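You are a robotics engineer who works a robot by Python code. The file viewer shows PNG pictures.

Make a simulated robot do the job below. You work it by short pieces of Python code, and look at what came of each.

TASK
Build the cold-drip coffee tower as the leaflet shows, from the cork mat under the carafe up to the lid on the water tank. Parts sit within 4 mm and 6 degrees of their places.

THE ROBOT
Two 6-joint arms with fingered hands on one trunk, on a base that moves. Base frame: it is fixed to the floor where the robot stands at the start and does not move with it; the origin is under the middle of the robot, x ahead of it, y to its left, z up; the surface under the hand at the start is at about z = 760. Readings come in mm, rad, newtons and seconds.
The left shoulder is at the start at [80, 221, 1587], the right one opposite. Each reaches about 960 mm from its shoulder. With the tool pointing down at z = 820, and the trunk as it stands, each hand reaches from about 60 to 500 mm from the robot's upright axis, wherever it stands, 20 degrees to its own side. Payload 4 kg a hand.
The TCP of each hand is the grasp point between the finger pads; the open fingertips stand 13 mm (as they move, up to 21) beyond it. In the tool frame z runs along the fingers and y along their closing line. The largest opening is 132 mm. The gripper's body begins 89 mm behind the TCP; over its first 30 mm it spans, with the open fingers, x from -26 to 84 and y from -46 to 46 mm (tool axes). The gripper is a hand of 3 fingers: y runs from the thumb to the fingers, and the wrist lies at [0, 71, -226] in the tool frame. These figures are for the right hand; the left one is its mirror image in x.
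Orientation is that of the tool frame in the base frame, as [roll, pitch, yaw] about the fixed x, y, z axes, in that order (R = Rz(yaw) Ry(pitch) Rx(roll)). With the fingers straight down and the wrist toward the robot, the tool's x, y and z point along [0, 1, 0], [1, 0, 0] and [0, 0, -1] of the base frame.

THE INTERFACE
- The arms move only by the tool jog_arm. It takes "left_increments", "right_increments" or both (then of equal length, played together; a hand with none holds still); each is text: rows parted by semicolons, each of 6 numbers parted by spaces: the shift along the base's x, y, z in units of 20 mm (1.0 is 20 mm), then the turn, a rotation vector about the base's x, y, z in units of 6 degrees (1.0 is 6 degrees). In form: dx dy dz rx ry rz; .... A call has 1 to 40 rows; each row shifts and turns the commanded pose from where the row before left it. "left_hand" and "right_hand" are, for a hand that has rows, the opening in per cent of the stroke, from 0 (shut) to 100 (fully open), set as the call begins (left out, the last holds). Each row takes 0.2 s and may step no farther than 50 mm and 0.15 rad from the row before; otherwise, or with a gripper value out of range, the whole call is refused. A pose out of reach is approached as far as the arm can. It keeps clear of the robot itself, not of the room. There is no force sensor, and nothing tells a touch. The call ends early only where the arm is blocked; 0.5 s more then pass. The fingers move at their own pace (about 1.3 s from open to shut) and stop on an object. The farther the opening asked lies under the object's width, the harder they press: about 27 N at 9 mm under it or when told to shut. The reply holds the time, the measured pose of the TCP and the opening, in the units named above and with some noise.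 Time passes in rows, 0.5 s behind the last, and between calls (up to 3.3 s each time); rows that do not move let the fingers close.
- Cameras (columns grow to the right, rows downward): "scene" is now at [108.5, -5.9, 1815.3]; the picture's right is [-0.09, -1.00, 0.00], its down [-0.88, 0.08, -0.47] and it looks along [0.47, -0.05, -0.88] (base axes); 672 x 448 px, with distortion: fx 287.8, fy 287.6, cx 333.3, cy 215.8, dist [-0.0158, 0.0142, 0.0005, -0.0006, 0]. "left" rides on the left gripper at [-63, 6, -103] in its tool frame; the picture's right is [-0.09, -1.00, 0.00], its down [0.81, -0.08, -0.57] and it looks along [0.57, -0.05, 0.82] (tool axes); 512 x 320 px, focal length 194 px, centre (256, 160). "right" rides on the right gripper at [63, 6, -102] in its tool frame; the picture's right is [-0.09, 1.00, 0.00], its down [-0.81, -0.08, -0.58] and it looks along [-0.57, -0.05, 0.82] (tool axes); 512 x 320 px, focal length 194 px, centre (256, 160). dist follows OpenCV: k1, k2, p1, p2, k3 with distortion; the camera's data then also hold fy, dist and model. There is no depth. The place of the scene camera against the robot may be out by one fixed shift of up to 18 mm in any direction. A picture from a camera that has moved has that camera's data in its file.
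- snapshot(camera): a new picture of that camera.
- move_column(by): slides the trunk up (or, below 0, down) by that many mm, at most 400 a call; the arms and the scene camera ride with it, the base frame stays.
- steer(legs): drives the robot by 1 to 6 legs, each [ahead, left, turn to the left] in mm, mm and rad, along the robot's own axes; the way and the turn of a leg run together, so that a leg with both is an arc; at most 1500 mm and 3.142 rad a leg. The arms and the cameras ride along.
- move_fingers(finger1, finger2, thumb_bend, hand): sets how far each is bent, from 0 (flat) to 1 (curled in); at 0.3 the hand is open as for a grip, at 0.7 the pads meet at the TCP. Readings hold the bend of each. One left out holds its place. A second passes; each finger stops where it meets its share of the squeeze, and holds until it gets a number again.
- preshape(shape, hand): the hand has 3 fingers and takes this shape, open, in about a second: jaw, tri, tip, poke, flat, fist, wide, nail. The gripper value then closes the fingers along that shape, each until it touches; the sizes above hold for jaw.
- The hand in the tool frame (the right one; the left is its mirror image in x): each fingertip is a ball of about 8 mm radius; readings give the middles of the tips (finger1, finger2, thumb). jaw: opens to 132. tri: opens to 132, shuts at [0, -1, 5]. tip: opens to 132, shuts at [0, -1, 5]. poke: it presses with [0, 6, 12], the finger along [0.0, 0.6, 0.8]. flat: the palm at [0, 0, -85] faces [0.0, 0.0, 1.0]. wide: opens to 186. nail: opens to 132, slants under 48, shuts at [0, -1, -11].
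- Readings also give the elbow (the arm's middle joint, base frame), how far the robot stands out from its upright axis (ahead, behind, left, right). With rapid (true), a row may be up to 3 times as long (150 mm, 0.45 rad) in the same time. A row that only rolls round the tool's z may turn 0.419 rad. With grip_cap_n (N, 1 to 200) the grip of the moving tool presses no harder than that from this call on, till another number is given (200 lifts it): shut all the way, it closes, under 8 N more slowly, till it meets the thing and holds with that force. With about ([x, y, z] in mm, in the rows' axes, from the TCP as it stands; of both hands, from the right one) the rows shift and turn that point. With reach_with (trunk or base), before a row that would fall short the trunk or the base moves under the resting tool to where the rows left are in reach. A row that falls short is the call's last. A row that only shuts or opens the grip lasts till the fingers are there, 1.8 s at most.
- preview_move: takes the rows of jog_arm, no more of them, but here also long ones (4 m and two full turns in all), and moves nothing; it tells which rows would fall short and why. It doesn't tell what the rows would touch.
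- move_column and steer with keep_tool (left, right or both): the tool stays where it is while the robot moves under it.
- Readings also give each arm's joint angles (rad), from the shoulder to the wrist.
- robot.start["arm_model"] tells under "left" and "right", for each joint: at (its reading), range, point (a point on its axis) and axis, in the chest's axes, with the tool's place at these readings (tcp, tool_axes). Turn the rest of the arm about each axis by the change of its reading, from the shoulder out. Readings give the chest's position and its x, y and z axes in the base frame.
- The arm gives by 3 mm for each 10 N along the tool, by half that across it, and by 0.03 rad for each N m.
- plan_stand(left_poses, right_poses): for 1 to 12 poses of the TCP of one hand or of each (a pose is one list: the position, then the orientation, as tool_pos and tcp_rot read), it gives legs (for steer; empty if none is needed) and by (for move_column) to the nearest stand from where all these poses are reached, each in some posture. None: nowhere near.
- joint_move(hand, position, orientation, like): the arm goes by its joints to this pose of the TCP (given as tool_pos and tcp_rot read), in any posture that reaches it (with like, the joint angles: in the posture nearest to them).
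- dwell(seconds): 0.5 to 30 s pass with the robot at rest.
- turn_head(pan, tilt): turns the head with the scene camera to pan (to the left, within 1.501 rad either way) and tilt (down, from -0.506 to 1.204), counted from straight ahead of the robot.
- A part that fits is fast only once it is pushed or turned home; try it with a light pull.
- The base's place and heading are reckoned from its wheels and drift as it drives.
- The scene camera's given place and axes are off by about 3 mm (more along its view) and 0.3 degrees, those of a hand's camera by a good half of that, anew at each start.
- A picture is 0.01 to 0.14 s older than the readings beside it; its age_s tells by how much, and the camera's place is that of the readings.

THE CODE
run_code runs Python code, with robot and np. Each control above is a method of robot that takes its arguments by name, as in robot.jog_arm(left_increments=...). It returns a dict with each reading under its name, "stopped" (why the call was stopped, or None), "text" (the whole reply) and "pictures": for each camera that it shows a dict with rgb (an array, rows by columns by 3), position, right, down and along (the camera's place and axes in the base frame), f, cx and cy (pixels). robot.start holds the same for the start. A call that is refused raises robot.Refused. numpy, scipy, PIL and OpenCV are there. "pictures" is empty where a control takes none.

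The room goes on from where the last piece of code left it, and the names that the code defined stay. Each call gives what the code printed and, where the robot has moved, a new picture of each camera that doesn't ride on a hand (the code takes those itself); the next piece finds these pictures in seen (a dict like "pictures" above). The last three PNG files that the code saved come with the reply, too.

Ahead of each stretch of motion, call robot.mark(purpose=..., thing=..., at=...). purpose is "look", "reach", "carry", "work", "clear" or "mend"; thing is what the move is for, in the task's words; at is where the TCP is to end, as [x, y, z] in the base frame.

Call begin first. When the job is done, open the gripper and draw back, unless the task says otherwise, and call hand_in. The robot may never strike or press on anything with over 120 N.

Request:
begin()

```text
The code runs in /workdir/runs/start0.
time: 0.0
left_tool_pos: [442.1, 593.4, 984.5]
left_tcp_rot: [-3.14, 0.0, 1.57]
left_width: 131.7
left_shape: jaw
left_bend: [0.3, 0.3, 0.3]
left_fingertips: [[-12.4, 73.2, 6.1], [12.0, 73.8, 5.0], [-0.3, -74.8, 3.4]]
left_joint angles: [0.714, 0.565, 0.0, 0.888, -0.473, -1.974, -0.784]
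left_elbow: [253.6, 373.5, 1292.4]
right_tool_pos: [587.0, -384.2, 985.8]
right_tcp_rot: [-3.141, 0.001, 1.572]
right_width: 131.8
right_shape: jaw
right_bend: [0.3, 0.3, 0.3]
right_fingertips: [[12.3, 73.5, 4.8], [-12.3, 74.0, 4.5], [-0.4, -75.0, 4.7]]
right_joint angles: [0.276, 0.703, 0.0, 0.646, -0.195, -2.021, -0.298]
right_elbow: [340.2, -297.0, 1323.1]
trunk travel left (down, up): [-839.0, 1.0]
robot x, y, heading: [-2.4, 3.6, -0.001]
stands out: [721.0, 290.0, 649.0, 431.0]
chest position: [4.5, 1.5, 1585.7]
chest axes: [[1.0, 0.0, -0.0031], [0.0, 1.0, -0.0005], [0.0031, 0.0005, 1.0]]
head pan, tilt: [-0.094, 1.075]
at 0 s; pictures: scene
```

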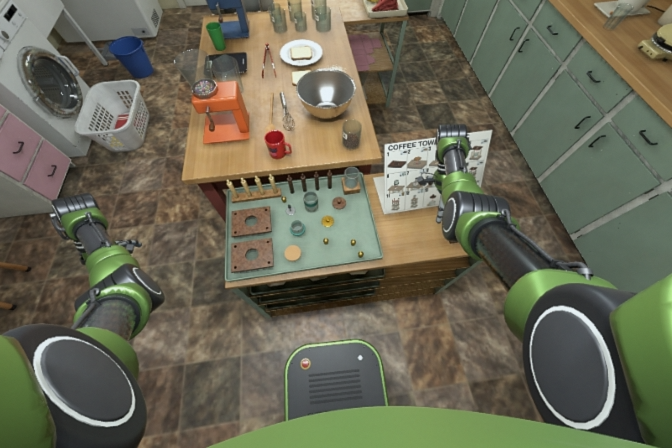

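```python
from PIL import Image
import json
print({k:(v if k not in('pictures','arm_model','text') else '...') for k,v in robot.start.items()})
print(robot.start['arm_model'])
P={}
for c in ['scene','left','right']:
    r=robot.snapshot(camera=c)
    p=r['pictures'][c]; P[c]=p
    print(c,{k:v for k,v in p.items() if k!='rgb'})
im=Image.fromarray(P['scene']['rgb']).crop((200,110,520,310)).resize((1600,1000),Image.LANCZOS); im.save('a.png')
Image.fromarray(P['right']['rgb']).resize((1536,960),Image.LANCZOS).save('b.png')
Image.fromarray(P['left']['rgb']).resize((1024,640),Image.LANCZOS).save('c.png')
```

```text
{'stopped': None, 'text': '...', 'time': 0.0, 'left_tool_pos': [442.1, 593.4, 984.5], 'left_tcp_rot': [-3.14, 0.0, 1.57], 'left_width': 131.7, 'left_shape': 'jaw', 'left_bend': [0.3, 0.3, 0.3], 'left_fingertips': [[-12.4, 73.2, 6.1], [12.0, 73.8, 5.0], [-0.3, -74.8, 3.4]], 'left_joint angles': [0.714, 0.565, 0.0, 0.888, -0.473, -1.974, -0.784], 'left_elbow': [253.6, 373.5, 1292.4], 'right_tool_pos': [587.0, -384.2, 985.8], 'right_tcp_rot': [-3.141, 0.001, 1.572], 'right_width': 131.8, 'right_shape': 'jaw', 'right_bend': [0.3, 0.3, 0.3], 'right_fingertips': [[12.3, 73.5, 4.8], [-12.3, 74.0, 4.5], [-0.4, -75.0, 4.7]], 'right_joint angles': [0.276, 0.703, 0.0, 0.646, -0.195, -2.021, -0.298], 'right_elbow': [340.2, -297.0, 1323.1], 'trunk travel left (down, up)': [-839.0, 1.0], 'robot x, y, heading': [-2.4, 3.6, -0.001], 'stands out': [721.0, 290.0, 649.0, 431.0], 'chest position': [4.5, 1.5, 1585.7], 'chest axes': [[1.0, 0.0, -0.0031], [0.0, 1.0, -0.0005], [0.0031, 0.0005, 1.0]], 'head pan, tilt': [-0.094, 1.075], 'pictures': '...', 'arm_model': '...'}
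{'left': {'at': [0.71384, 0.56549, 0.0, 0.88855, -0.47351, -1.97362, -0.78453], 'range': [[-1.8675, 1.8675], [-1.15192, 2.16421], [0.0, 0.0], [0.03491, 2.56563], [-2.86234, 2.86234], [-2.00713, 2.00713], [-3.00197, 3.00197]], 'point': [[74.8, 219.9, 104.1], [75.1, 220.0, 0.5], [121.0, 259.5, -94.3], [252.1, 372.6, -295.2], [331.1, 440.9, -345.4], [505.8, 592.2, -371.8], [461.1, 592.2, -425.7]], 'axis': [[-0.0031, -0.0005, 1.0], [0.6547, -0.7559, 0.0016], [0.0, 0.0, 0.0], [0.6547, -0.7559, 0.0016], [-0.7511, -0.6503, 0.1139], [0.5439, -0.7073, -0.4516], [0.6388, -0.0001, 0.7694]], 'slides': [False, False, False, False, False, False, False], 'tcp': [436.2, 592.2, -597.8], 'tool_axes': [[-0.0004, 1.0, 0.0004], [1.0, 0.0004, 0.0052], [0.0052, 0.0004, -1.0]]}, 'right': {'at': [0.27541, 0.70407, 0.0, 0.64664, -0.19478, -2.02057, -0.29915], 'range': [[-1.8675, 1.8675], [-1.15192, 2.16421], [0.0, 0.0], [0.03491, 2.56563], [-2.86234, 2.86234], [-2.00713, 2.00713], [-3.00197, 3.00197]], 'point': [[74.8, -221.7, 103.9], [75.1, -221.7, 0.3], [145.5, -241.4, -85.3], [337.3, -295.4, -260.2], [432.3, -322.2, -320.9], [650.9, -383.9, -371.1], [606.2, -383.8, -424.9]], 'axis': [[0.0031, 0.0005, -1.0], [-0.2719, -0.9623, -0.0014], [0.0, 0.0, 0.0], [-0.2719, -0.9623, -0.0014], [0.9398, -0.2652, -0.2156], [-0.2267, -0.9557, 0.1877], [-0.6389, 0.0005, -0.7693]], 'slides': [False, False, False, False, False, False, False], 'tcp': [581.3, -383.7, -597.0], 'tool_axes': [[0.0, 1.0, 0.0006], [1.0, 0.0, 0.005], [0.005, 0.0006, -1.0]]}}
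scene {'position': array([ 108.5,   -5.9, 1815.3]), 'right': array([-9.470e-02, -9.955e-01,  8.000e-04]), 'down': array([-0.8775,  0.0831, -0.4722]), 'along': array([ 0.47  , -0.0455, -0.8815]), 'f': 287.8, 'cx': 333.3, 'cy': 215.8, 'fy': 287.6, 'dist': array([-0.0158,  0.0142,  0.0005, -0.0006,  0.    ]), 'model': 'radial', 'age_s': 0.12}
left {'position': array([ 446.6,  530.7, 1088.1]), 'right': array([-9.957e-01, -9.340e-02,  1.000e-04]), 'down': array([-0.0765,  0.8152,  0.5742]), 'along': array([-0.0537,  0.5717, -0.8187]), 'f': 193.5, 'cx': 256.0, 'cy': 160.0, 'age_s': 0.122}
right {'position': array([ 593. , -320.5, 1089.5]), 'right': array([ 0.9957, -0.093 , -0.0012]), 'down': array([-0.0754, -0.8143,  0.5755]), 'along': array([-0.0545, -0.5729, -0.8177]), 'f': 193.5, 'cx': 256.0, 'cy': 160.0, 'age_s': 0.103}
at 0 s; pictures: a.png, b.png, c.png
```

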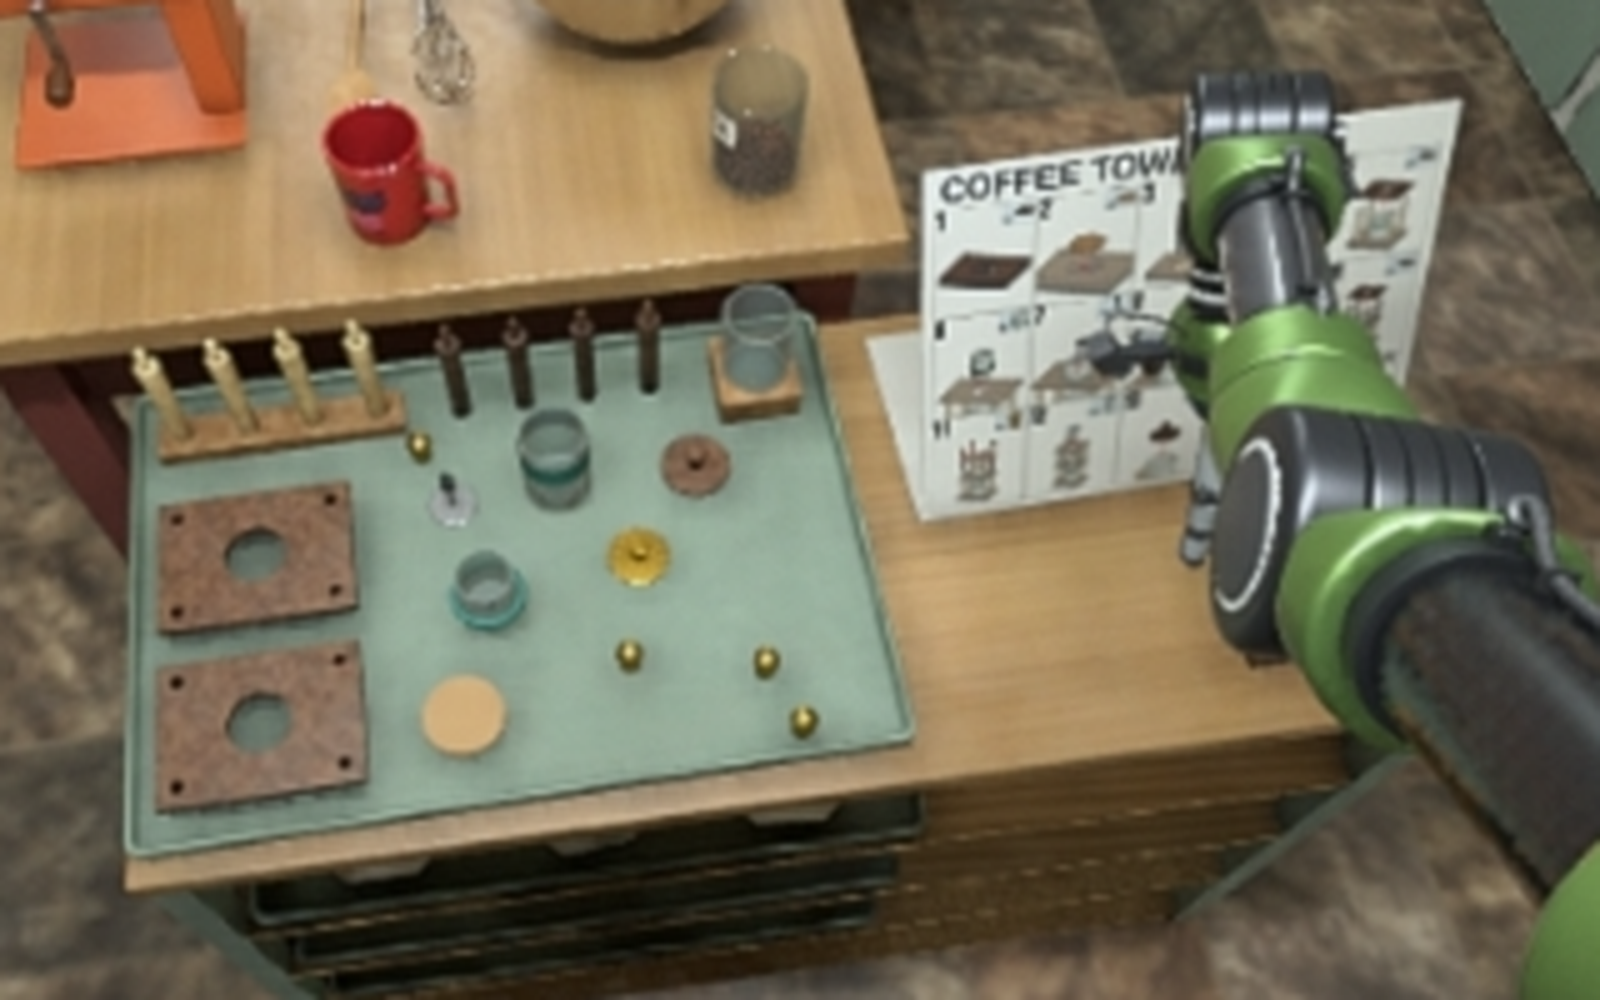

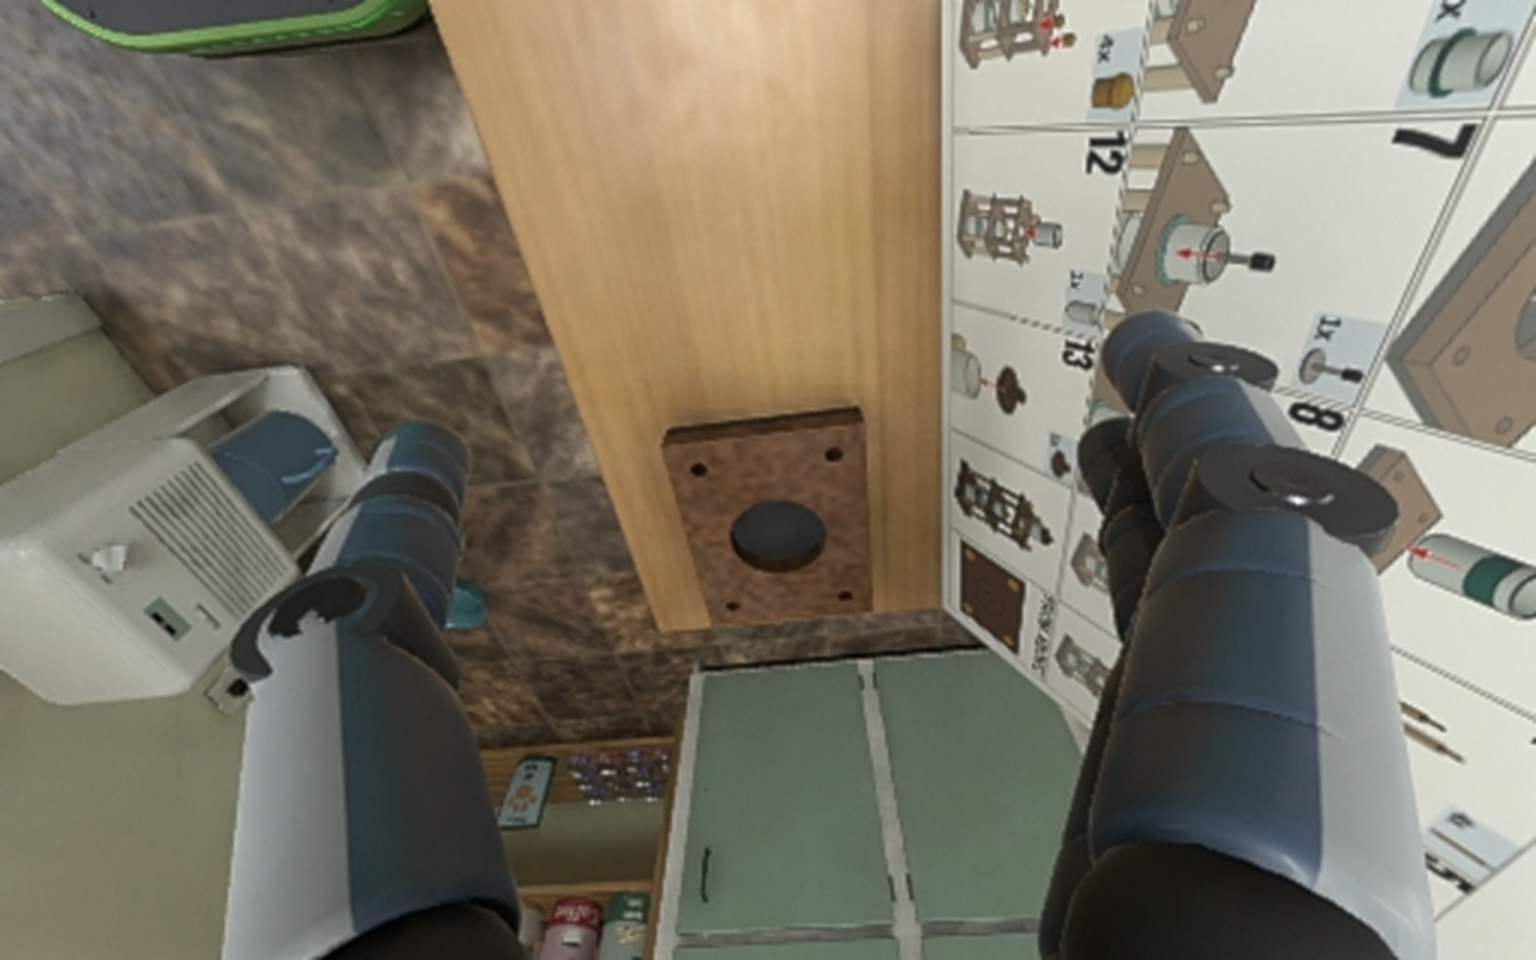

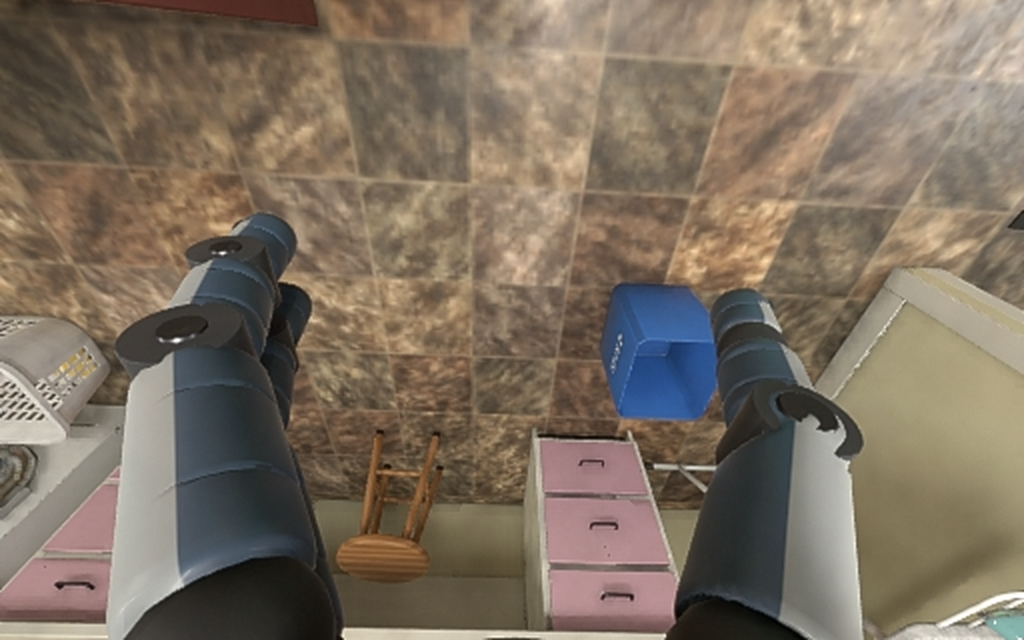

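```python
import cv2
def snap(c,n=4):
    ims=[];ps=[]
    for i in range(n):
        p=robot.snapshot(camera=c)['pictures'][c]; ims.append(p['rgb'].astype(np.float32)); ps.append(p)
    q=dict(p); q['rgb']=np.mean(ims,0)
    for k in ['position','right','down','along']:
        q[k]=np.mean([np.array(x[k]) for x in ps],0)
    return q
def u8(a): return np.clip(a,0,255).astype(np.uint8)
def crop(p,box,s,name,rot=0):
    im=Image.fromarray(u8(p['rgb'])).crop(box)
    im=im.resize((int(im.width*s),int(im.height*s)),Image.BICUBIC)
    if rot: im=im.rotate(rot,expand=True)
    im.save(name)
S0=snap('scene',8); R0=snap('right',8)
crop(R0,(300,0,512,320),5,'a.png',90)
crop(S0,(370,120,510,230),10,'b.png')
crop(S0,(215,160,395,295),8,'c.png')
```

```text
at 0 s; pictures: a.png, b.png, c.png
```

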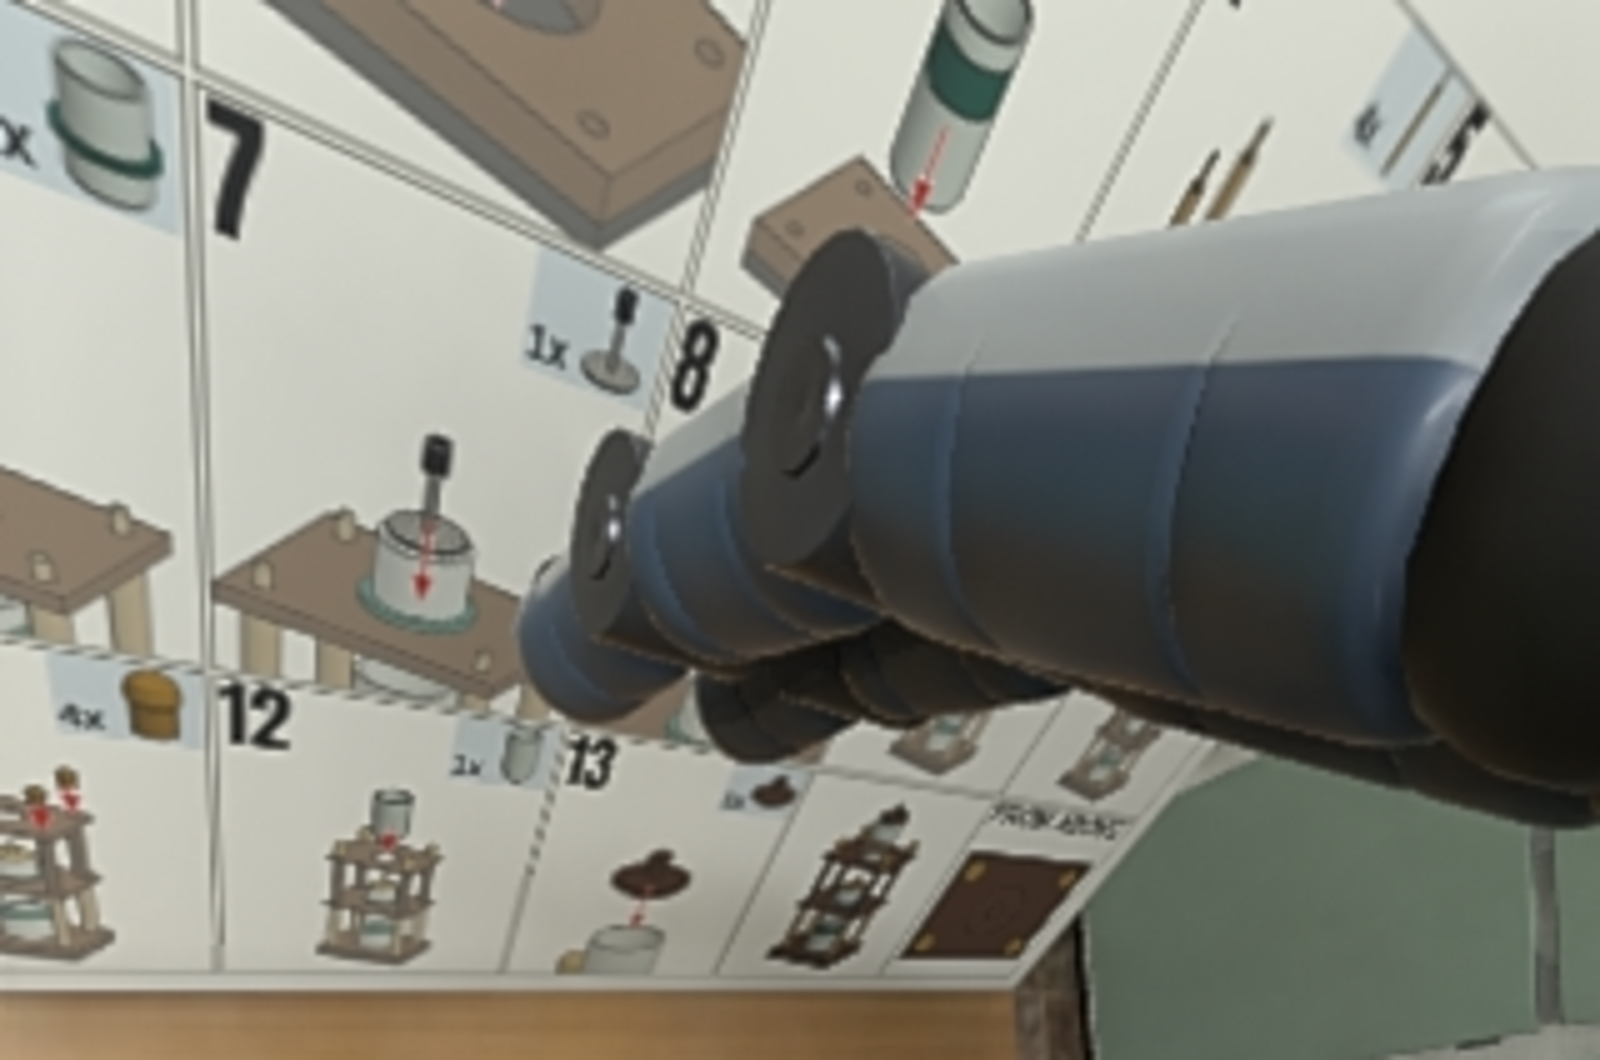

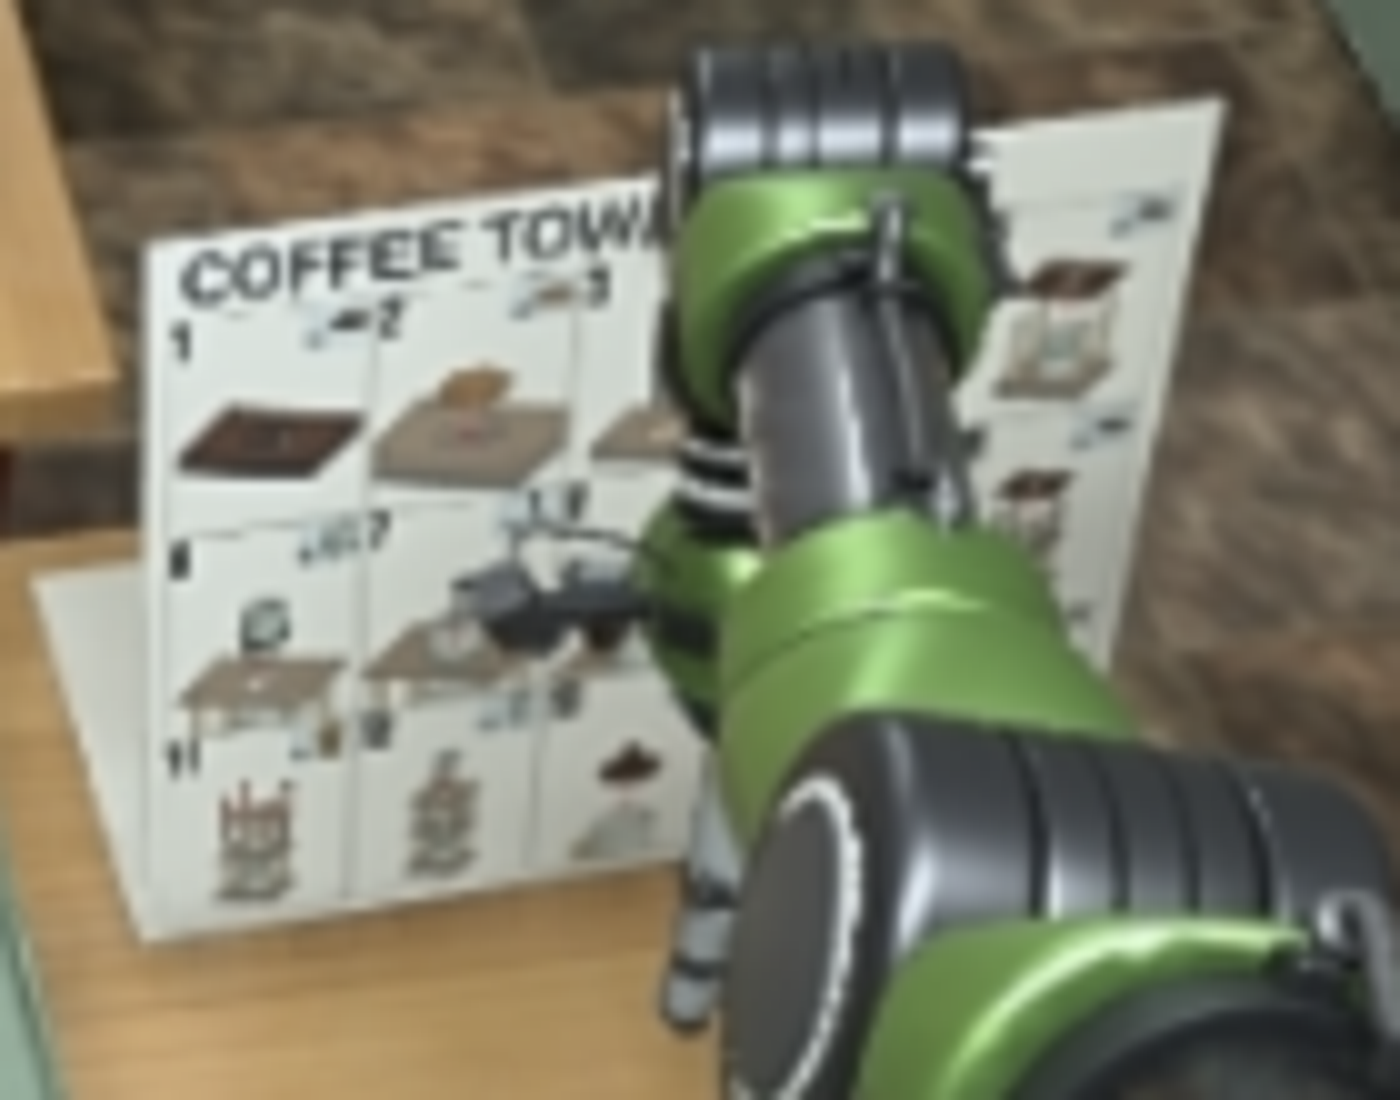

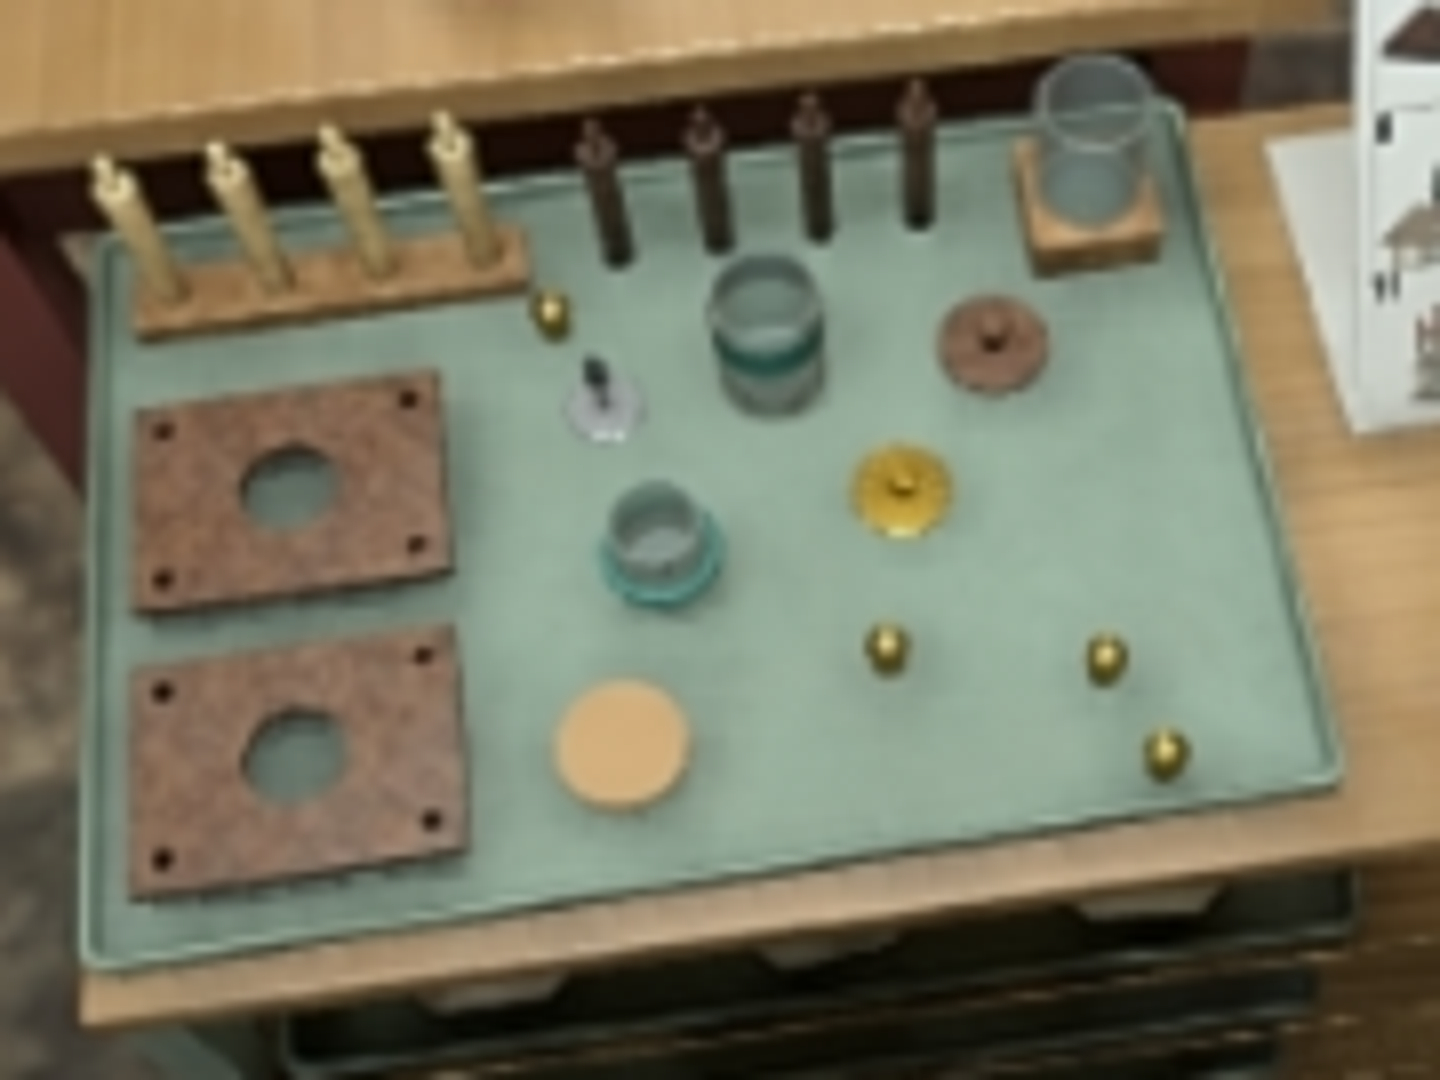

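```python
from scipy.spatial.transform import Rotation as Rot
def Kof(p): return np.array([[p['f'],0,p['cx']],[0,p.get('fy',p['f']),p['cy']],[0,0,1.]])
def ray(p,u,v):
    if 'dist' in p:
        x,y=cv2.undistortPoints(np.array([[[u,v]]],float),Kof(p),np.array(p['dist'],float))[0,0]
    else:
        x=(u-p['cx'])/p['f']; y=(v-p['cy'])/p['f']
    d=x*np.array(p['right'])+y*np.array(p['down'])+np.array(p['along'])
    return d/np.linalg.norm(d)
def onz(p,u,v,z):
    d=ray(p,u,v); o=np.array(p['position']); return o+d*(z-o[2])/d[2]
def proj(p,X):
    X=np.atleast_2d(np.array(X,float))-np.array(p['position'])
    c=np.stack([X@np.array(p['right']),X@np.array(p['down']),X@np.array(p['along'])],1)
    if 'dist' in p:
        uv=cv2.projectPoints(c,np.zeros(3),np.zeros(3),Kof(p),np.array(p['dist'],float))[0][:,0]
    else:
        uv=np.stack([p['cx']+p['f']*c[:,0]/c[:,2],p['cy']+p['f']*c[:,1]/c[:,2]],1)
    return uv
np.set_printoptions(precision=1,suppress=True)
def sc(x,y): return (215+x/8-0.5,160+y/8-0.5)
items={'mat':(622,745,770),'carafe':(772,365,765),'cup':(660,560,775),'tamp':(604,408,768),'gold':(902,490,770),'lid':(993,345,772),'tank':(1093,195,790),
'cap1':(550,315,772),'cap2':(887,652,772),'cap3':(1105,660,772),'cap4':(1166,757,772),
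'b1h1':(162,430,772),'b1h2':(408,399,772),'b1h3':(417,545,772),'b1h4':(162,580,772),
'b2h1':(162,692,772),'b2h2':(423,655,772),'b2h3':(432,821,772),'b2h4':(162,859,772),
'L1':(170,295,775),'L2':(275,283,775),'L3':(378,270,775),'L4':(482,255,775),
'D1':(620,258,765),'D2':(719,243,765),'D3':(819,232,765),'D4':(918,220,765),
'trayFL':(85,965,770),'trayFR':(1340,785,770),'trayBL':(95,235,770),'trayBR':(1180,100,770),'ctrFL':(80,1025,760)}
for k,(x,y,z) in items.items(): print(k,onz(S0,*sc(x,y),z))
for k,(x,y) in {'h1':(698,470),'h2':(834,454),'h3':(845,596),'h4':(733,606),'c1':(664,445),'c2':(863,422),'c3':(873,611),'c4':(711,625),'ctr':(778,536)}.items():
    print(k,onz(R0,x/3-.5,y/3-.5,780))
for k,(x,y) in {'ctrFR':(661,632),'leafR':(944,608),'leafL':(942,0),'edge':(428,0)}.items():
    print(k,onz(R0,x/3-.5,y/3-.5,760))
print(onz(S0,370+145/10,120+940/10,760), onz(S0,370+30/10,120+578/10,760))
```

```text
mat [520.3 113.  770. ]
carafe [728.3  28.8 765. ]
cup [615.   90.8 775. ]
tamp [708.9 117.4 768. ]
gold [645.3 -33.1 770. ]
lid [725.4 -88.1 772. ]
tank [ 803.1 -149.9  790. ]
cap1 [766.1 144.1 772. ]
cap2 [555.8 -18.1 772. ]
cap3 [ 541.5 -124.2  772. ]
cap4 [ 488.7 -147.   772. ]
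b1h1 [715.2 344.8 772. ]
b1h2 [721.6 218.4 772. ]
b1h3 [636.3 212.5 772. ]
b1h4 [628.8 339.1 772. ]
b2h1 [568.  335.2 772. ]
b2h2 [575.7 208.7 772. ]
b2h3 [489.7 203.4 772. ]
b2h4 [482.8 329.6 772. ]
L1 [795.9 345.  775. ]
L2 [798.2 289.6 775. ]
L3 [801.2 235.  775. ]
L4 [805.5 179.6 775. ]
D1 [803.2 106.9 765. ]
D2 [807.8  53.  765. ]
D3 [809.9  -1.6 765. ]
D4 [812.6 -56.  765. ]
trayFL [435.7 362.3 770. ]
trayFR [ 467.5 -228.2  770. ]
trayBL [841.9 389.9 770. ]
trayBR [ 876.  -209.3  770. ]
ctrFL [410.7 365.8 760. ]
h1 [ 527.4 -524.1  780. ]
h2 [ 614.9 -520.   780. ]
h3 [ 619.4 -648.1  780. ]
h4 [ 533.6 -651.2  780. ]
c1 [ 509.4 -503.5  780. ]
c2 [ 633.1 -498.5  780. ]
c3 [ 640.7 -666.6  780. ]
c4 [ 513.5 -671.   780. ]
ctr [ 574.  -584.2  780. ]
ctrFR [ 464.7 -698.5  760. ]
leafR [ 701.6 -690.7  760. ]
leafL [ 670.3 -301.5  760. ]
edge [ 445.9 -280.5  760. ]
[ 659.5 -274.1  760. ] [ 846.9 -255.8  760. ]
at 0 s; pictures: none, as the robot has not moved
```

```python
from scipy.optimize import least_squares
AM=robot.start['arm_model']
def fk(side,q,full=False):
    m=AM[side]; R=np.eye(3); t=np.zeros(3); pts=[]
    for i in range(7):
        a=np.array(m['axis'][i]); p=np.array(m['point'][i]); pts.append(R@p+t)
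        if np.linalg.norm(a)<.5: continue
        Ri=Rot.from_rotvec(a/np.linalg.norm(a)*(q[i]-m['at'][i])).as_matrix()
        t=R@(p-Ri@p)+t; R=R@Ri
    T=R@np.array(m['tcp'])+t; Rt=R@np.array(m['tool_axes']).T
    return (T,Rt,pts) if full else (T,Rt)
IDX=[0,1,3,4,5,6]
def ik(side,pos,R,chest,q0):
    m=AM[side]; lo=np.array([m['range'][i][0] for i in IDX]); hi=np.array([m['range'][i][1] for i in IDX])
    def full(x): q=np.zeros(7); q[IDX]=x; return q
    def f(x):
        T,Rt=fk(side,full(x)); return np.r_[T+chest-pos,200*Rot.from_matrix(Rt@R.T).as_rotvec()]
    s=least_squares(f,np.clip(np.array(q0)[IDX],lo+1e-3,hi-1e-3),bounds=(lo,hi),max_nfev=60)
    return full(s.x),np.linalg.norm(s.fun)
def Rdown(yawdeg): return Rot.from_euler('xyz',[np.pi,0,np.radians(yawdeg)]).as_matrix()
def ikbest(side,pos,R,chest):
    out=[]
    az=np.arctan2(pos[1]-chest[1]-(221 if side=='left' else -221),pos[0]-chest[0]-75)*(1 if side=='left' else -1)
    for j7 in (-2,2):
        q,e=ik(side,np.array(pos,float),R,chest,[az,0.8,0,1.0,0,-1.0,j7])
        if e<1: return q,e
        out.append((e,q))
    out.sort(key=lambda x:x[0]); return out[0][1],out[0][0]
print('base front',[onz(S0,335,340,z) for z in (200,300,400)],[onz(S0,287,375,z) for z in (200,300)])
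chest=np.array([124.5,-290,1285.])
np.set_printoptions(precision=2,suppress=True,linewidth=200)
for nm,pos in {'L1':(796,345,870),'mat':(520,113,775),'b1':(675,279,775),'tank':(803,-150,830),'cap4':(489,-147,775),'twr':(574,-584,790),'RR':(619,-648,880),'top':(574,-584,1080)}.items():
    print(nm)
    for yaw in range(150,421,30):
        q,e=ikbest('left',pos,Rdown(yaw),chest)
        if e<1: print('   ',yaw,q[IDX])
```

```text
base front [array([242.1, -29. , 200. ]), array([233.8, -27.6, 300. ]), array([225.5, -26.2, 400. ])] [array([106. , 221.6, 200. ]), array([106.2, 207.5, 300. ])]
L1
    270 [ 0.67  0.94  0.74  0.45 -1.14  2.4 ]
    330 [ 0.56  0.91  0.8  -0.34 -1.1  -2.6 ]
    360 [ 0.52  1.07  0.49 -0.63 -1.23 -1.98]
mat
    210 [ 0.71  0.01  1.93  0.75 -1.97  1.68]
    240 [ 0.7  -0.08  2.03  0.65 -1.65  2.07]
    270 [ 0.63 -0.16  2.11  0.4  -1.37  2.55]
    330 [ 0.4  -0.16  2.11 -0.4  -1.37 -2.54]
    360 [ 0.34 -0.08  2.03 -0.66 -1.66 -2.07]
    390 [ 0.33  0.01  1.93 -0.76 -1.98 -1.68]
b1
    180 [ 0.72  0.79  0.75 -2.59  1.99 -2.18]
    210 [ 0.75  0.65  1.   -2.45  1.78 -1.69]
    240 [ 0.75  0.52  1.21  0.66 -1.51  1.91]
    270 [ 0.71  0.43  1.36  0.46 -1.26  2.41]
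    300 [ 0.65  0.39  1.43  0.09 -1.13  3.  ]
    330 [ 0.58  0.41  1.4  -0.32 -1.18 -2.65]
    360 [ 0.53  0.48  1.28 -0.6  -1.4  -2.11]
    390 [ 0.51  0.59  1.1  -0.7  -1.67 -1.64]
    420 [ 0.53  0.73  0.86 -0.63 -1.91 -1.17]
tank
    150 [-0.03  0.79  0.9  -2.48  1.98 -1.88]
    180 [-0.02  0.66  1.14 -2.43  1.74 -1.41]
    210 [-0.03  0.56  1.32  0.58 -1.48  2.19]
    240 [-0.08  0.49  1.44  0.29 -1.29  2.71]
    270 [-0.15  0.47  1.46 -0.1  -1.24 -2.99]
    300 [-0.21  0.52  1.39 -0.45 -1.37 -2.44]
    330 [-0.24  0.61  1.23 -0.67 -1.61 -1.96]
    360 [-0.25  0.73  1.02 -0.71 -1.87 -1.5 ]
cap4
    180 [-0.02 -0.22  2.16  0.73 -1.84  1.83]
    210 [-0.06 -0.32  2.24  0.57 -1.5   2.24]
    240 [-0.18 -0.38  2.29  0.23 -1.25  2.8 ]
    270 [-0.34 -0.38  2.29 -0.23 -1.25 -2.8 ]
    300 [-0.46 -0.32  2.24 -0.56 -1.5  -2.24]
    330 [-0.5  -0.22  2.16 -0.73 -1.84 -1.83]
twr
    150 [-0.84  0.68  0.99  0.67 -1.45  1.88]
    180 [-0.87  0.58  1.17  0.46 -1.22  2.4 ]
    240 [-0.99  0.55  1.21 -0.32 -1.15 -2.63]
    270 [-1.04  0.63  1.07 -0.6  -1.35 -2.08]
    300 [-1.05  0.77  0.82 -0.7  -1.6  -1.58]
    330 [-1.04  1.04  0.31 -0.6  -1.71 -1.03]
RR
    150 [-0.85  1.06  0.54  0.67 -1.38  1.84]
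    180 [-0.88  0.89  0.87  0.45 -1.22  2.41]
    240 [-0.99  0.85  0.93 -0.32 -1.17 -2.64]
    270 [-1.03  0.97  0.71 -0.6  -1.33 -2.07]
top
    150 [-0.84  0.97  1.33  0.72 -1.94  2.28]
    180 [-0.87  0.9   1.48  0.44 -1.79  2.67]
    240 [-0.99  0.88  1.52 -0.3  -1.76 -2.83]
    270 [-1.04  0.94  1.4  -0.62 -1.88 -2.44]
at 0 s; pictures: none, as the robot has not moved
```

```python
def Robs(azdeg,pitchdeg):
    # right hand: camera looks along azimuth az, tool z tilted up from straight down by pitchdeg
    az=np.radians(azdeg); side=np.array([np.sin(az),-np.cos(az),0])
    return Rot.from_rotvec(side*np.radians(pitchdeg)).as_matrix()@Rdown(azdeg+180)
for cz in (1285,1350,1400):
    chest=np.array([134.5,-290,cz]); print('chest',cz)
    for nm,pos,yaw in [('b1',(675,279,775),452),('b2',(529,269,775),452),('L1',(796,345,870),322),('L1up',(796,345,960),322),('twr',(574,-584,790),272),('mid',(574,-584,900),272),('topb',(574,-584,1000),272),('RR',(619,-648,880),255),('RR2',(619,-648,1020),255),('top',(574,-584,1120),255)]:
        q,e=ik('left',np.array(pos,float),Rdown(yaw),chest,[np.arctan2(pos[1]+69,pos[0]-210),.6,0,1,-.4,-1.4,-1.5]); print('  ',nm,q[IDX],round(e,1))
for chest,off in ((np.array([4.5,1.5,1585.7]),np.array([-130,290,0])),(np.array([4.5,1.5,1285.7]),np.array([-130,290,0]))):
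  for az,pt,pos in ((40,30,(420,-730,900)),(30,30,(410,-700,900)),(20,30,(400,-680,900)),(45,25,(430,-750,900))):
    R=Robs(az,pt)
    q,e=ik('right',np.array(pos)+off,R,chest,[.8,.3,0,1.8,-.5,-1.4,-1.8])
    T,Rt,pts=fk('right',q,True)
    print(az,pt,q[IDX],round(e,1),'elbow',pts[3]+chest-off,'wrist',pts[5]+chest-off,'cam',np.array(pos)+R@[63,6,-102],'along',R@[-.57,-.05,.82])
```

```text
chest 1285
   b1 [ 0.58  0.94  0.44 -0.38 -2.01 -0.6 ] 9.9
   b2 [ 0.74  0.25  1.56 -0.55 -2.01 -1.  ] 67.0
   L1 [ 0.59  0.85  0.91 -0.23 -1.1  -2.79] 0.0
   L1up [ 0.58  0.92  1.05 -0.21 -1.3  -2.83] 0.0
   twr [-1.06  0.62  1.09 -0.62 -1.39 -2.04] 0.0
   mid [-1.05  0.68  1.31 -0.6  -1.62 -2.2 ] 0.0
   topb [-1.05  0.8   1.4  -0.62 -1.79 -2.32] 0.0
   RR [-1.02  0.88  0.89 -0.48 -1.26 -2.35] 0.0
   RR2 [-1.02  1.    1.06 -0.46 -1.53 -2.49] 0.0
   top [-1.03  0.97  1.48 -0.49 -1.88 -2.66] 0.0
chest 1350
   b1 [ 0.58  0.97  0.21 -0.35 -1.77 -0.51] 6.1
   b2 [ 0.73  0.33  1.28 -0.5  -2.01 -0.88] 32.5
   L1 [ 0.59  0.86  0.71 -0.26 -0.91 -2.73] 0.0
   L1up [ 0.58  0.86  0.96 -0.23 -1.16 -2.8 ] 0.0
   twr [-1.06  0.64  0.87 -0.65 -1.22 -1.92] 0.0
   mid [-1.05  0.64  1.2  -0.61 -1.49 -2.11] 0.0
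   topb [-1.05  0.72  1.35 -0.61 -1.68 -2.24] 0.0
   RR [-1.02  0.88  0.7  -0.52 -1.1  -2.25] 0.0
   RR2 [-1.02  0.93  1.02 -0.46 -1.42 -2.43] 0.0
   top [-1.03  0.85  1.5  -0.47 -1.78 -2.61] 0.0
chest 1400
   b1 [ 0.58  0.9   0.21 -0.34 -1.64 -0.48] 23.0
   b2 [ 0.72  0.4   1.08 -0.47 -2.01 -0.77] 0.4
   L1 [ 0.59  0.95  0.37 -0.33 -0.68 -2.63] 0.0
   L1up [ 0.59  0.85  0.84 -0.24 -1.03 -2.77] 0.0
   twr [-1.06  0.71  0.6  -0.71 -1.06 -1.77] 0.0
   mid [-1.06  0.62  1.08 -0.62 -1.38 -2.03] 0.0
   topb [-1.05  0.67  1.29 -0.6  -1.59 -2.18] 0.0
   RR [-1.02  0.97  0.38 -0.6  -0.9  -2.1 ] 0.0
   RR2 [-1.02  0.89  0.94 -0.47 -1.32 -2.38] 0.0
   top [-1.03  0.77  1.49 -0.47 -1.7  -2.57] 0.0
40 30 [ 0.94 -0.36  1.74  0.25 -0.7  -3.  ] 62.6 elbow [ 153.29 -431.92 1221.65] wrist [ 348.57 -696.84 1120.85] cam [ 335.28 -793.26  956.83] along [ 0.72  0.54 -0.43]
30 30 [ 0.98 -0.46  1.78  0.32 -0.6  -3.  ] 37.5 elbow [ 136.21 -400.03 1233.11] wrist [ 317.22 -666.65 1112.15] cam [ 315.58 -747.58  956.83] along [ 0.81  0.41 -0.43]
20 30 [ 1.03 -0.54  1.8   0.39 -0.5  -3.  ] 16.9 elbow [ 127.82 -371.96 1245.04] wrist [ 289.58 -640.72 1103.36] cam [ 298.75 -710.47  956.83] along [ 0.87  0.26 -0.43]
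45 25 [ 0.89 -0.3   1.71  0.16 -0.73 -3.  ] 66.0 elbow [ 163.2  -451.35 1216.64] wrist [ 372.31 -708.8  1124.61] cam [ 354.9  -816.61  965.82] along [ 0.65  0.57 -0.5 ]
40 30 [ 1.22 -0.19  2.46  0.58 -1.66 -3.  ] 13.7 elbow [ 199.57 -479.7   910.48] wrist [ 298.02 -747.6  1102.86] cam [ 335.28 -793.26  956.83] along [ 0.72  0.54 -0.43]
30 30 [ 1.23 -0.36  2.57  0.52 -1.52 -2.97] 3.2 elbow [ 178.08 -417.5   922.05] wrist [ 276.97 -699.24 1093.26] cam [ 315.58 -747.58  956.83] along [ 0.81  0.41 -0.43]
20 30 [ 1.26 -0.46  2.57  0.49 -1.42 -2.9 ] 27.1 elbow [ 170.08 -385.24  932.62] wrist [ 266.58 -683.12 1075.57] cam [ 298.75 -710.47  956.83] along [ 0.87  0.26 -0.43]
45 25 [ 1.14 -0.09  2.41  0.5  -1.71 -3.  ] 24.9 elbow [ 212.61 -513.95  909.15] wrist [ 327.56 -764.36 1115.44] cam [ 354.9  -816.61  965.82] along [ 0.65  0.57 -0.5 ]
at 0 s; pictures: none, as the robot has not moved
```

```python
print('floor edge',onz(S0,272,316,0),onz(S0,436,293,0),'tray under',onz(S0,251,293,650))
chestF=np.array([149.5,-283.5,1340.]); off=np.array([-145,285,0.])
for az,pt,pos in ((50,30,(440,-750,890)),(45,30,(430,-740,890)),(55,30,(450,-770,890)),(50,20,(440,-750,880))):
    R=Robs(az,pt)
    q,e=ik('right',np.array(pos,float),R,chestF,[1.1,.1,0,2,-.3,-1.4,2.6])
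    T,Rt,pts=fk('right',q,True)
    print(az,pt,q[IDX],round(e,1),'elbow',pts[3]+chestF,'wrist',pts[5]+chestF,'cam',np.array(pos)+R@[63,6,-102],'along',R@[-.57,-.05,.82])
    q,e=ik('right',np.array(pos)+off,R,np.array([4.5,1.5,1585.7]),[1.1,.1,0,2,-.3,-1.4,2.6]); print('    top',q[IDX],round(e,1))
```

```text
floor edge [427.78 333.73   0.  ] [ 468.57 -689.12    0.  ] tray under [410.37 296.61 650.  ]
50 30 [ 1.27 -0.16  2.2   0.73 -1.58  2.95] 0.0 elbow [ 219.   -482.95  964.11] wrist [ 313.31 -791.   1085.32] cam [ 367.55 -827.01  946.83] along [ 0.62  0.66 -0.43]
    top [ 1.28 -0.16  1.47  0.88 -1.06  2.41] 0.0
45 30 [ 1.3  -0.23  2.26  0.7  -1.53  2.99] 0.0 elbow [ 212.72 -458.85  966.46] wrist [ 300.22 -769.8  1085.32] cam [ 351.12 -810.4   946.83] along [ 0.67  0.6  -0.43]
    top [ 1.3  -0.22  1.53  0.87 -1.01  2.45] 0.0
55 30 [ 1.26 -0.07  2.11  0.76 -1.62  2.9 ] 0.0 elbow [ 229.09 -515.29  963.58] wrist [ 327.36 -821.88 1085.32] cam [ 384.54 -853.03  946.83] along [ 0.56  0.71 -0.43]
    top [ 1.26 -0.07  1.38  0.88 -1.12  2.36] 0.0
50 20 [ 1.17 -0.2   2.26  0.55 -1.51  2.92] 0.0 elbow [ 210.49 -469.33  965.39] wrist [ 336.21 -763.7  1091.95] cam [ 374.93 -818.22  954.3 ] along [ 0.56  0.59 -0.58]
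    top [ 1.17 -0.21  1.54  0.72 -0.91  2.46] 0.0
at 0 s; pictures: none, as the robot has not moved
```

```python
from scipy.spatial.transform import Slerp
ST=dict(robot.start)
def pose(side,s=None):
    s=s or ST
    return np.array(s[side+'_tool_pos'],float),Rot.from_euler('xyz',s[side+'_tcp_rot']).as_matrix()
CMD={s:pose(s) for s in('left','right')}
def rows_from(path):
    out=[]
    for (p0,R0_),(p1,R1_) in zip(path[:-1],path[1:]):
        out.append(np.r_[(p1-p0)/20,Rot.from_matrix(R1_@R0_.T).as_rotvec()/np.radians(6)])
    return out
def txt(rows): return '; '.join(' '.join('%.4f'%v for v in r) for r in rows)
def ease(n,k=0.25):
    # trapezoid speed profile, n steps
    t=(np.arange(n)+.5)/n; v=np.minimum(1,np.minimum(t,1-t)/k); v=np.sin(v*np.pi/2)
    return np.r_[0,np.cumsum(v)]/v.sum()
def handpts(side,p,R,op=132):
    sx=1 if side=='right' else -1; h=op/2+18
    L=[[x*sx,y,z] for x in(-28,28) for y in(-h,h) for z in(13,-89)]+[[x*sx,y,z] for x in(-26,84) for y in(-46,46) for z in(-89,-119)]
    return p+np.array(L)@R.T
chest0=np.array([4.5,1.5,1585.7])
qs=np.array(AM['right']['at']); Rg=Robs(55,30); pg=np.array([450,-770,890.])+off
qg,e=ik('right',pg,Rg,chest0,[1.26,-.07,0,1.38,.88,-1.12,2.36])
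N=36; s=ease(N,.2)
pr=[]
p0,Rs=pose('right'); T0,Rt0=fk('right',qs); dT=p0-(T0+chest0); dR=Rot.from_matrix(Rs@Rt0.T).as_rotvec()
for t in s:
    w=np.full(7,t); w[[0,1,3]]=1-(1-t)**1.6; w[5]=t**1.5
    q=qs+(qg-qs)*w; T,Rt=fk('right',q); pr.append((T+chest0+dT*(1-t),Rot.from_rotvec(dR*(1-t)).as_matrix()@Rt))
for p,R in pr[::3]:
    H=handpts('right',p,R); print(p,'maxx',H[:,0].max().round(),'minz',H[:,2].min().round(),'camdir',R@[-.57,-.05,.82])
rr=rows_from(pr); print(np.max([np.linalg.norm(r[:3])*20 for r in rr]),np.max([np.linalg.norm(r[3:])*.1047 for r in rr]))
pl0,Rl0=pose('left'); pl1=np.array([520,160,960.])+off
pl=[(pl0+(pl1-pl0)*t,Rot.from_rotvec([0,0,np.radians(-105)*t]).as_matrix()@Rl0) for t in s]
rl=rows_from(pl)
print(robot.preview_move(left_increments=txt(rl),right_increments=txt(rr))['text'])
```

```text
[ 587.  -384.2  985.8] maxx 671.0 minz 973.0 camdir [-0.05 -0.57 -0.82]
[ 571.22 -405.18  974.41] maxx 658.0 minz 960.0 camdir [-0.11 -0.58 -0.81]
[ 528.01 -452.78  947.46] maxx 616.0 minz 928.0 camdir [-0.26 -0.57 -0.78]
[ 471.27 -496.34  920.14] maxx 564.0 minz 895.0 camdir [-0.44 -0.49 -0.75]
[ 413.51 -523.61  898.53] maxx 516.0 minz 868.0 camdir [-0.59 -0.34 -0.73]
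[ 359.64 -535.21  882.16] maxx 461.0 minz 849.0 camdir [-0.68 -0.12 -0.73]
[ 314.31 -533.45  870.46] maxx 431.0 minz 837.0 camdir [-0.67  0.14 -0.72]
[ 281.43 -522.12  863.16] maxx 400.0 minz 831.0 camdir [-0.57  0.39 -0.72]
[ 263.6  -506.19  860.42] maxx 368.0 minz 831.0 camdir [-0.36  0.61 -0.71]
[ 261.61 -491.21  862.87] maxx 357.0 minz 836.0 camdir [-0.09  0.75 -0.66]
[ 274.39 -482.43  871.45] maxx 363.0 minz 847.0 camdir [ 0.22  0.79 -0.58]
[ 294.65 -482.69  883.81] maxx 383.0 minz 859.0 camdir [ 0.47  0.74 -0.47]
[ 305. -485.  890.] maxx 391.0 minz 865.0 camdir [ 0.56  0.71 -0.43]
26.372808964897683 0.12795471760784508
every row is in reach
left fingertips at the last pose, as now bent (base frame): [[343.0, 376.0, 957.0], [366.0, 370.0, 957.0], [393.0, 517.0, 958.0]]
right fingertips at the last pose, as now bent (base frame): [[238.0, -448.0, 882.0], [250.0, -431.0, 894.0], [366.0, -525.0, 888.0]]
at 0 s; pictures: scene
```

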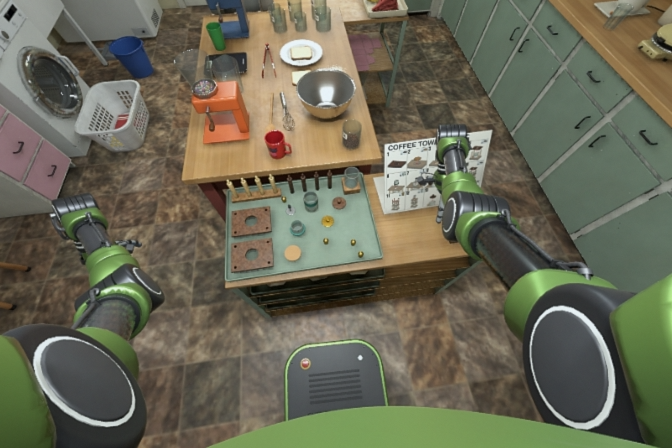

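```python
def upd(r):
    global ST
    ST={**ST,**{k:v for k,v in r.items() if k not in('pictures',)}}
    if r.get('stopped'): print('STOPPED',r['stopped'])
def rep(side):
    p,R=pose(side); cp,cR=CMD[side]
    print(side,'pos',p,'err',p-cp,'roterr deg',np.degrees(Rot.from_matrix(R@cR.T).as_rotvec()),'w',ST[side+'_width'],'q',np.array(ST[side+'_joint angles'])[IDX])
robot.mark(purpose='reach',thing='cork mat (right hand drawn clear of the leaflet and the tower)',at=list(map(float,pl1)))
r=robot.jog_arm(left_increments=txt(rl),right_increments=txt(rr),left_hand=75); upd(r)
CMD['left']=pl[-1]; CMD['right']=pr[-1]
print(r['text']); rep('left'); rep('right')
S1=snap('scene',6); R1=snap('right',6); L1=snap('left',4)
crop(S1,(370,120,510,280),8,'a.png'); crop(R1,(0,0,512,320),3,'b.png',180); crop(L1,(0,0,512,320),3,'c.png',180)
```

```text
time: 8.4
left_tool_pos: [373.4, 445.0, 961.2]
left_tcp_rot: [-3.138, 0.002, -0.26]
left_width: 98.9
left_shape: jaw
left_bend: [0.4, 0.4, 0.4]
left_fingertips: [[-12.4, 58.2, 4.8], [12.2, 58.1, 5.1], [-0.1, -58.6, 3.8]]
left_joint angles: [0.513, -0.175, 0.0, 1.787, -0.536, -1.141, -2.236]
left_elbow: [55.0, 205.3, 1212.2]
right_tool_pos: [304.3, -483.5, 892.8]
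right_tcp_rot: [3.138, 0.522, -2.18]
right_width: 131.8
right_shape: jaw
right_bend: [0.3, 0.3, 0.3]
right_fingertips: [[12.3, 73.5, 4.8], [-12.3, 74.0, 4.5], [-0.4, -75.0, 4.7]]
right_joint angles: [1.262, -0.079, 0.0, 1.398, 0.881, -1.124, 2.361]
right_elbow: [84.0, -227.4, 1211.3]
left joints allow a turn about the tool's z of: [0.524, -1.396]
right joints allow a turn about the tool's z of: [0.349, -1.571]
trunk travel left (down, up): [-839.0, 1.0]
robot x, y, heading: [-2.4, 3.6, -0.001]
stands out: [421.0, 290.0, 522.0, 599.0]
chest position: [2.0, -0.5, 1587.3]
chest axes: [[1.0, 0.0, -0.001], [0.0, 1.0, 0.0003], [0.001, -0.0003, 1.0]]
head pan, tilt: [-0.094, 1.075]
left pos [373.4 445.  961.2] err [-1.6  0.   1.2] roterr deg [0.14 0.08 0.15] w 98.9 q [ 0.51 -0.17  1.79 -0.54 -1.14 -2.24]
right pos [ 304.3 -483.5  892.8] err [-0.7  1.5  2.8] roterr deg [0.03 0.2  0.2 ] w 131.8 q [ 1.26 -0.08  1.4   0.88 -1.12  2.36]
at 8 s; pictures: scene, a.png, b.png, c.png
```

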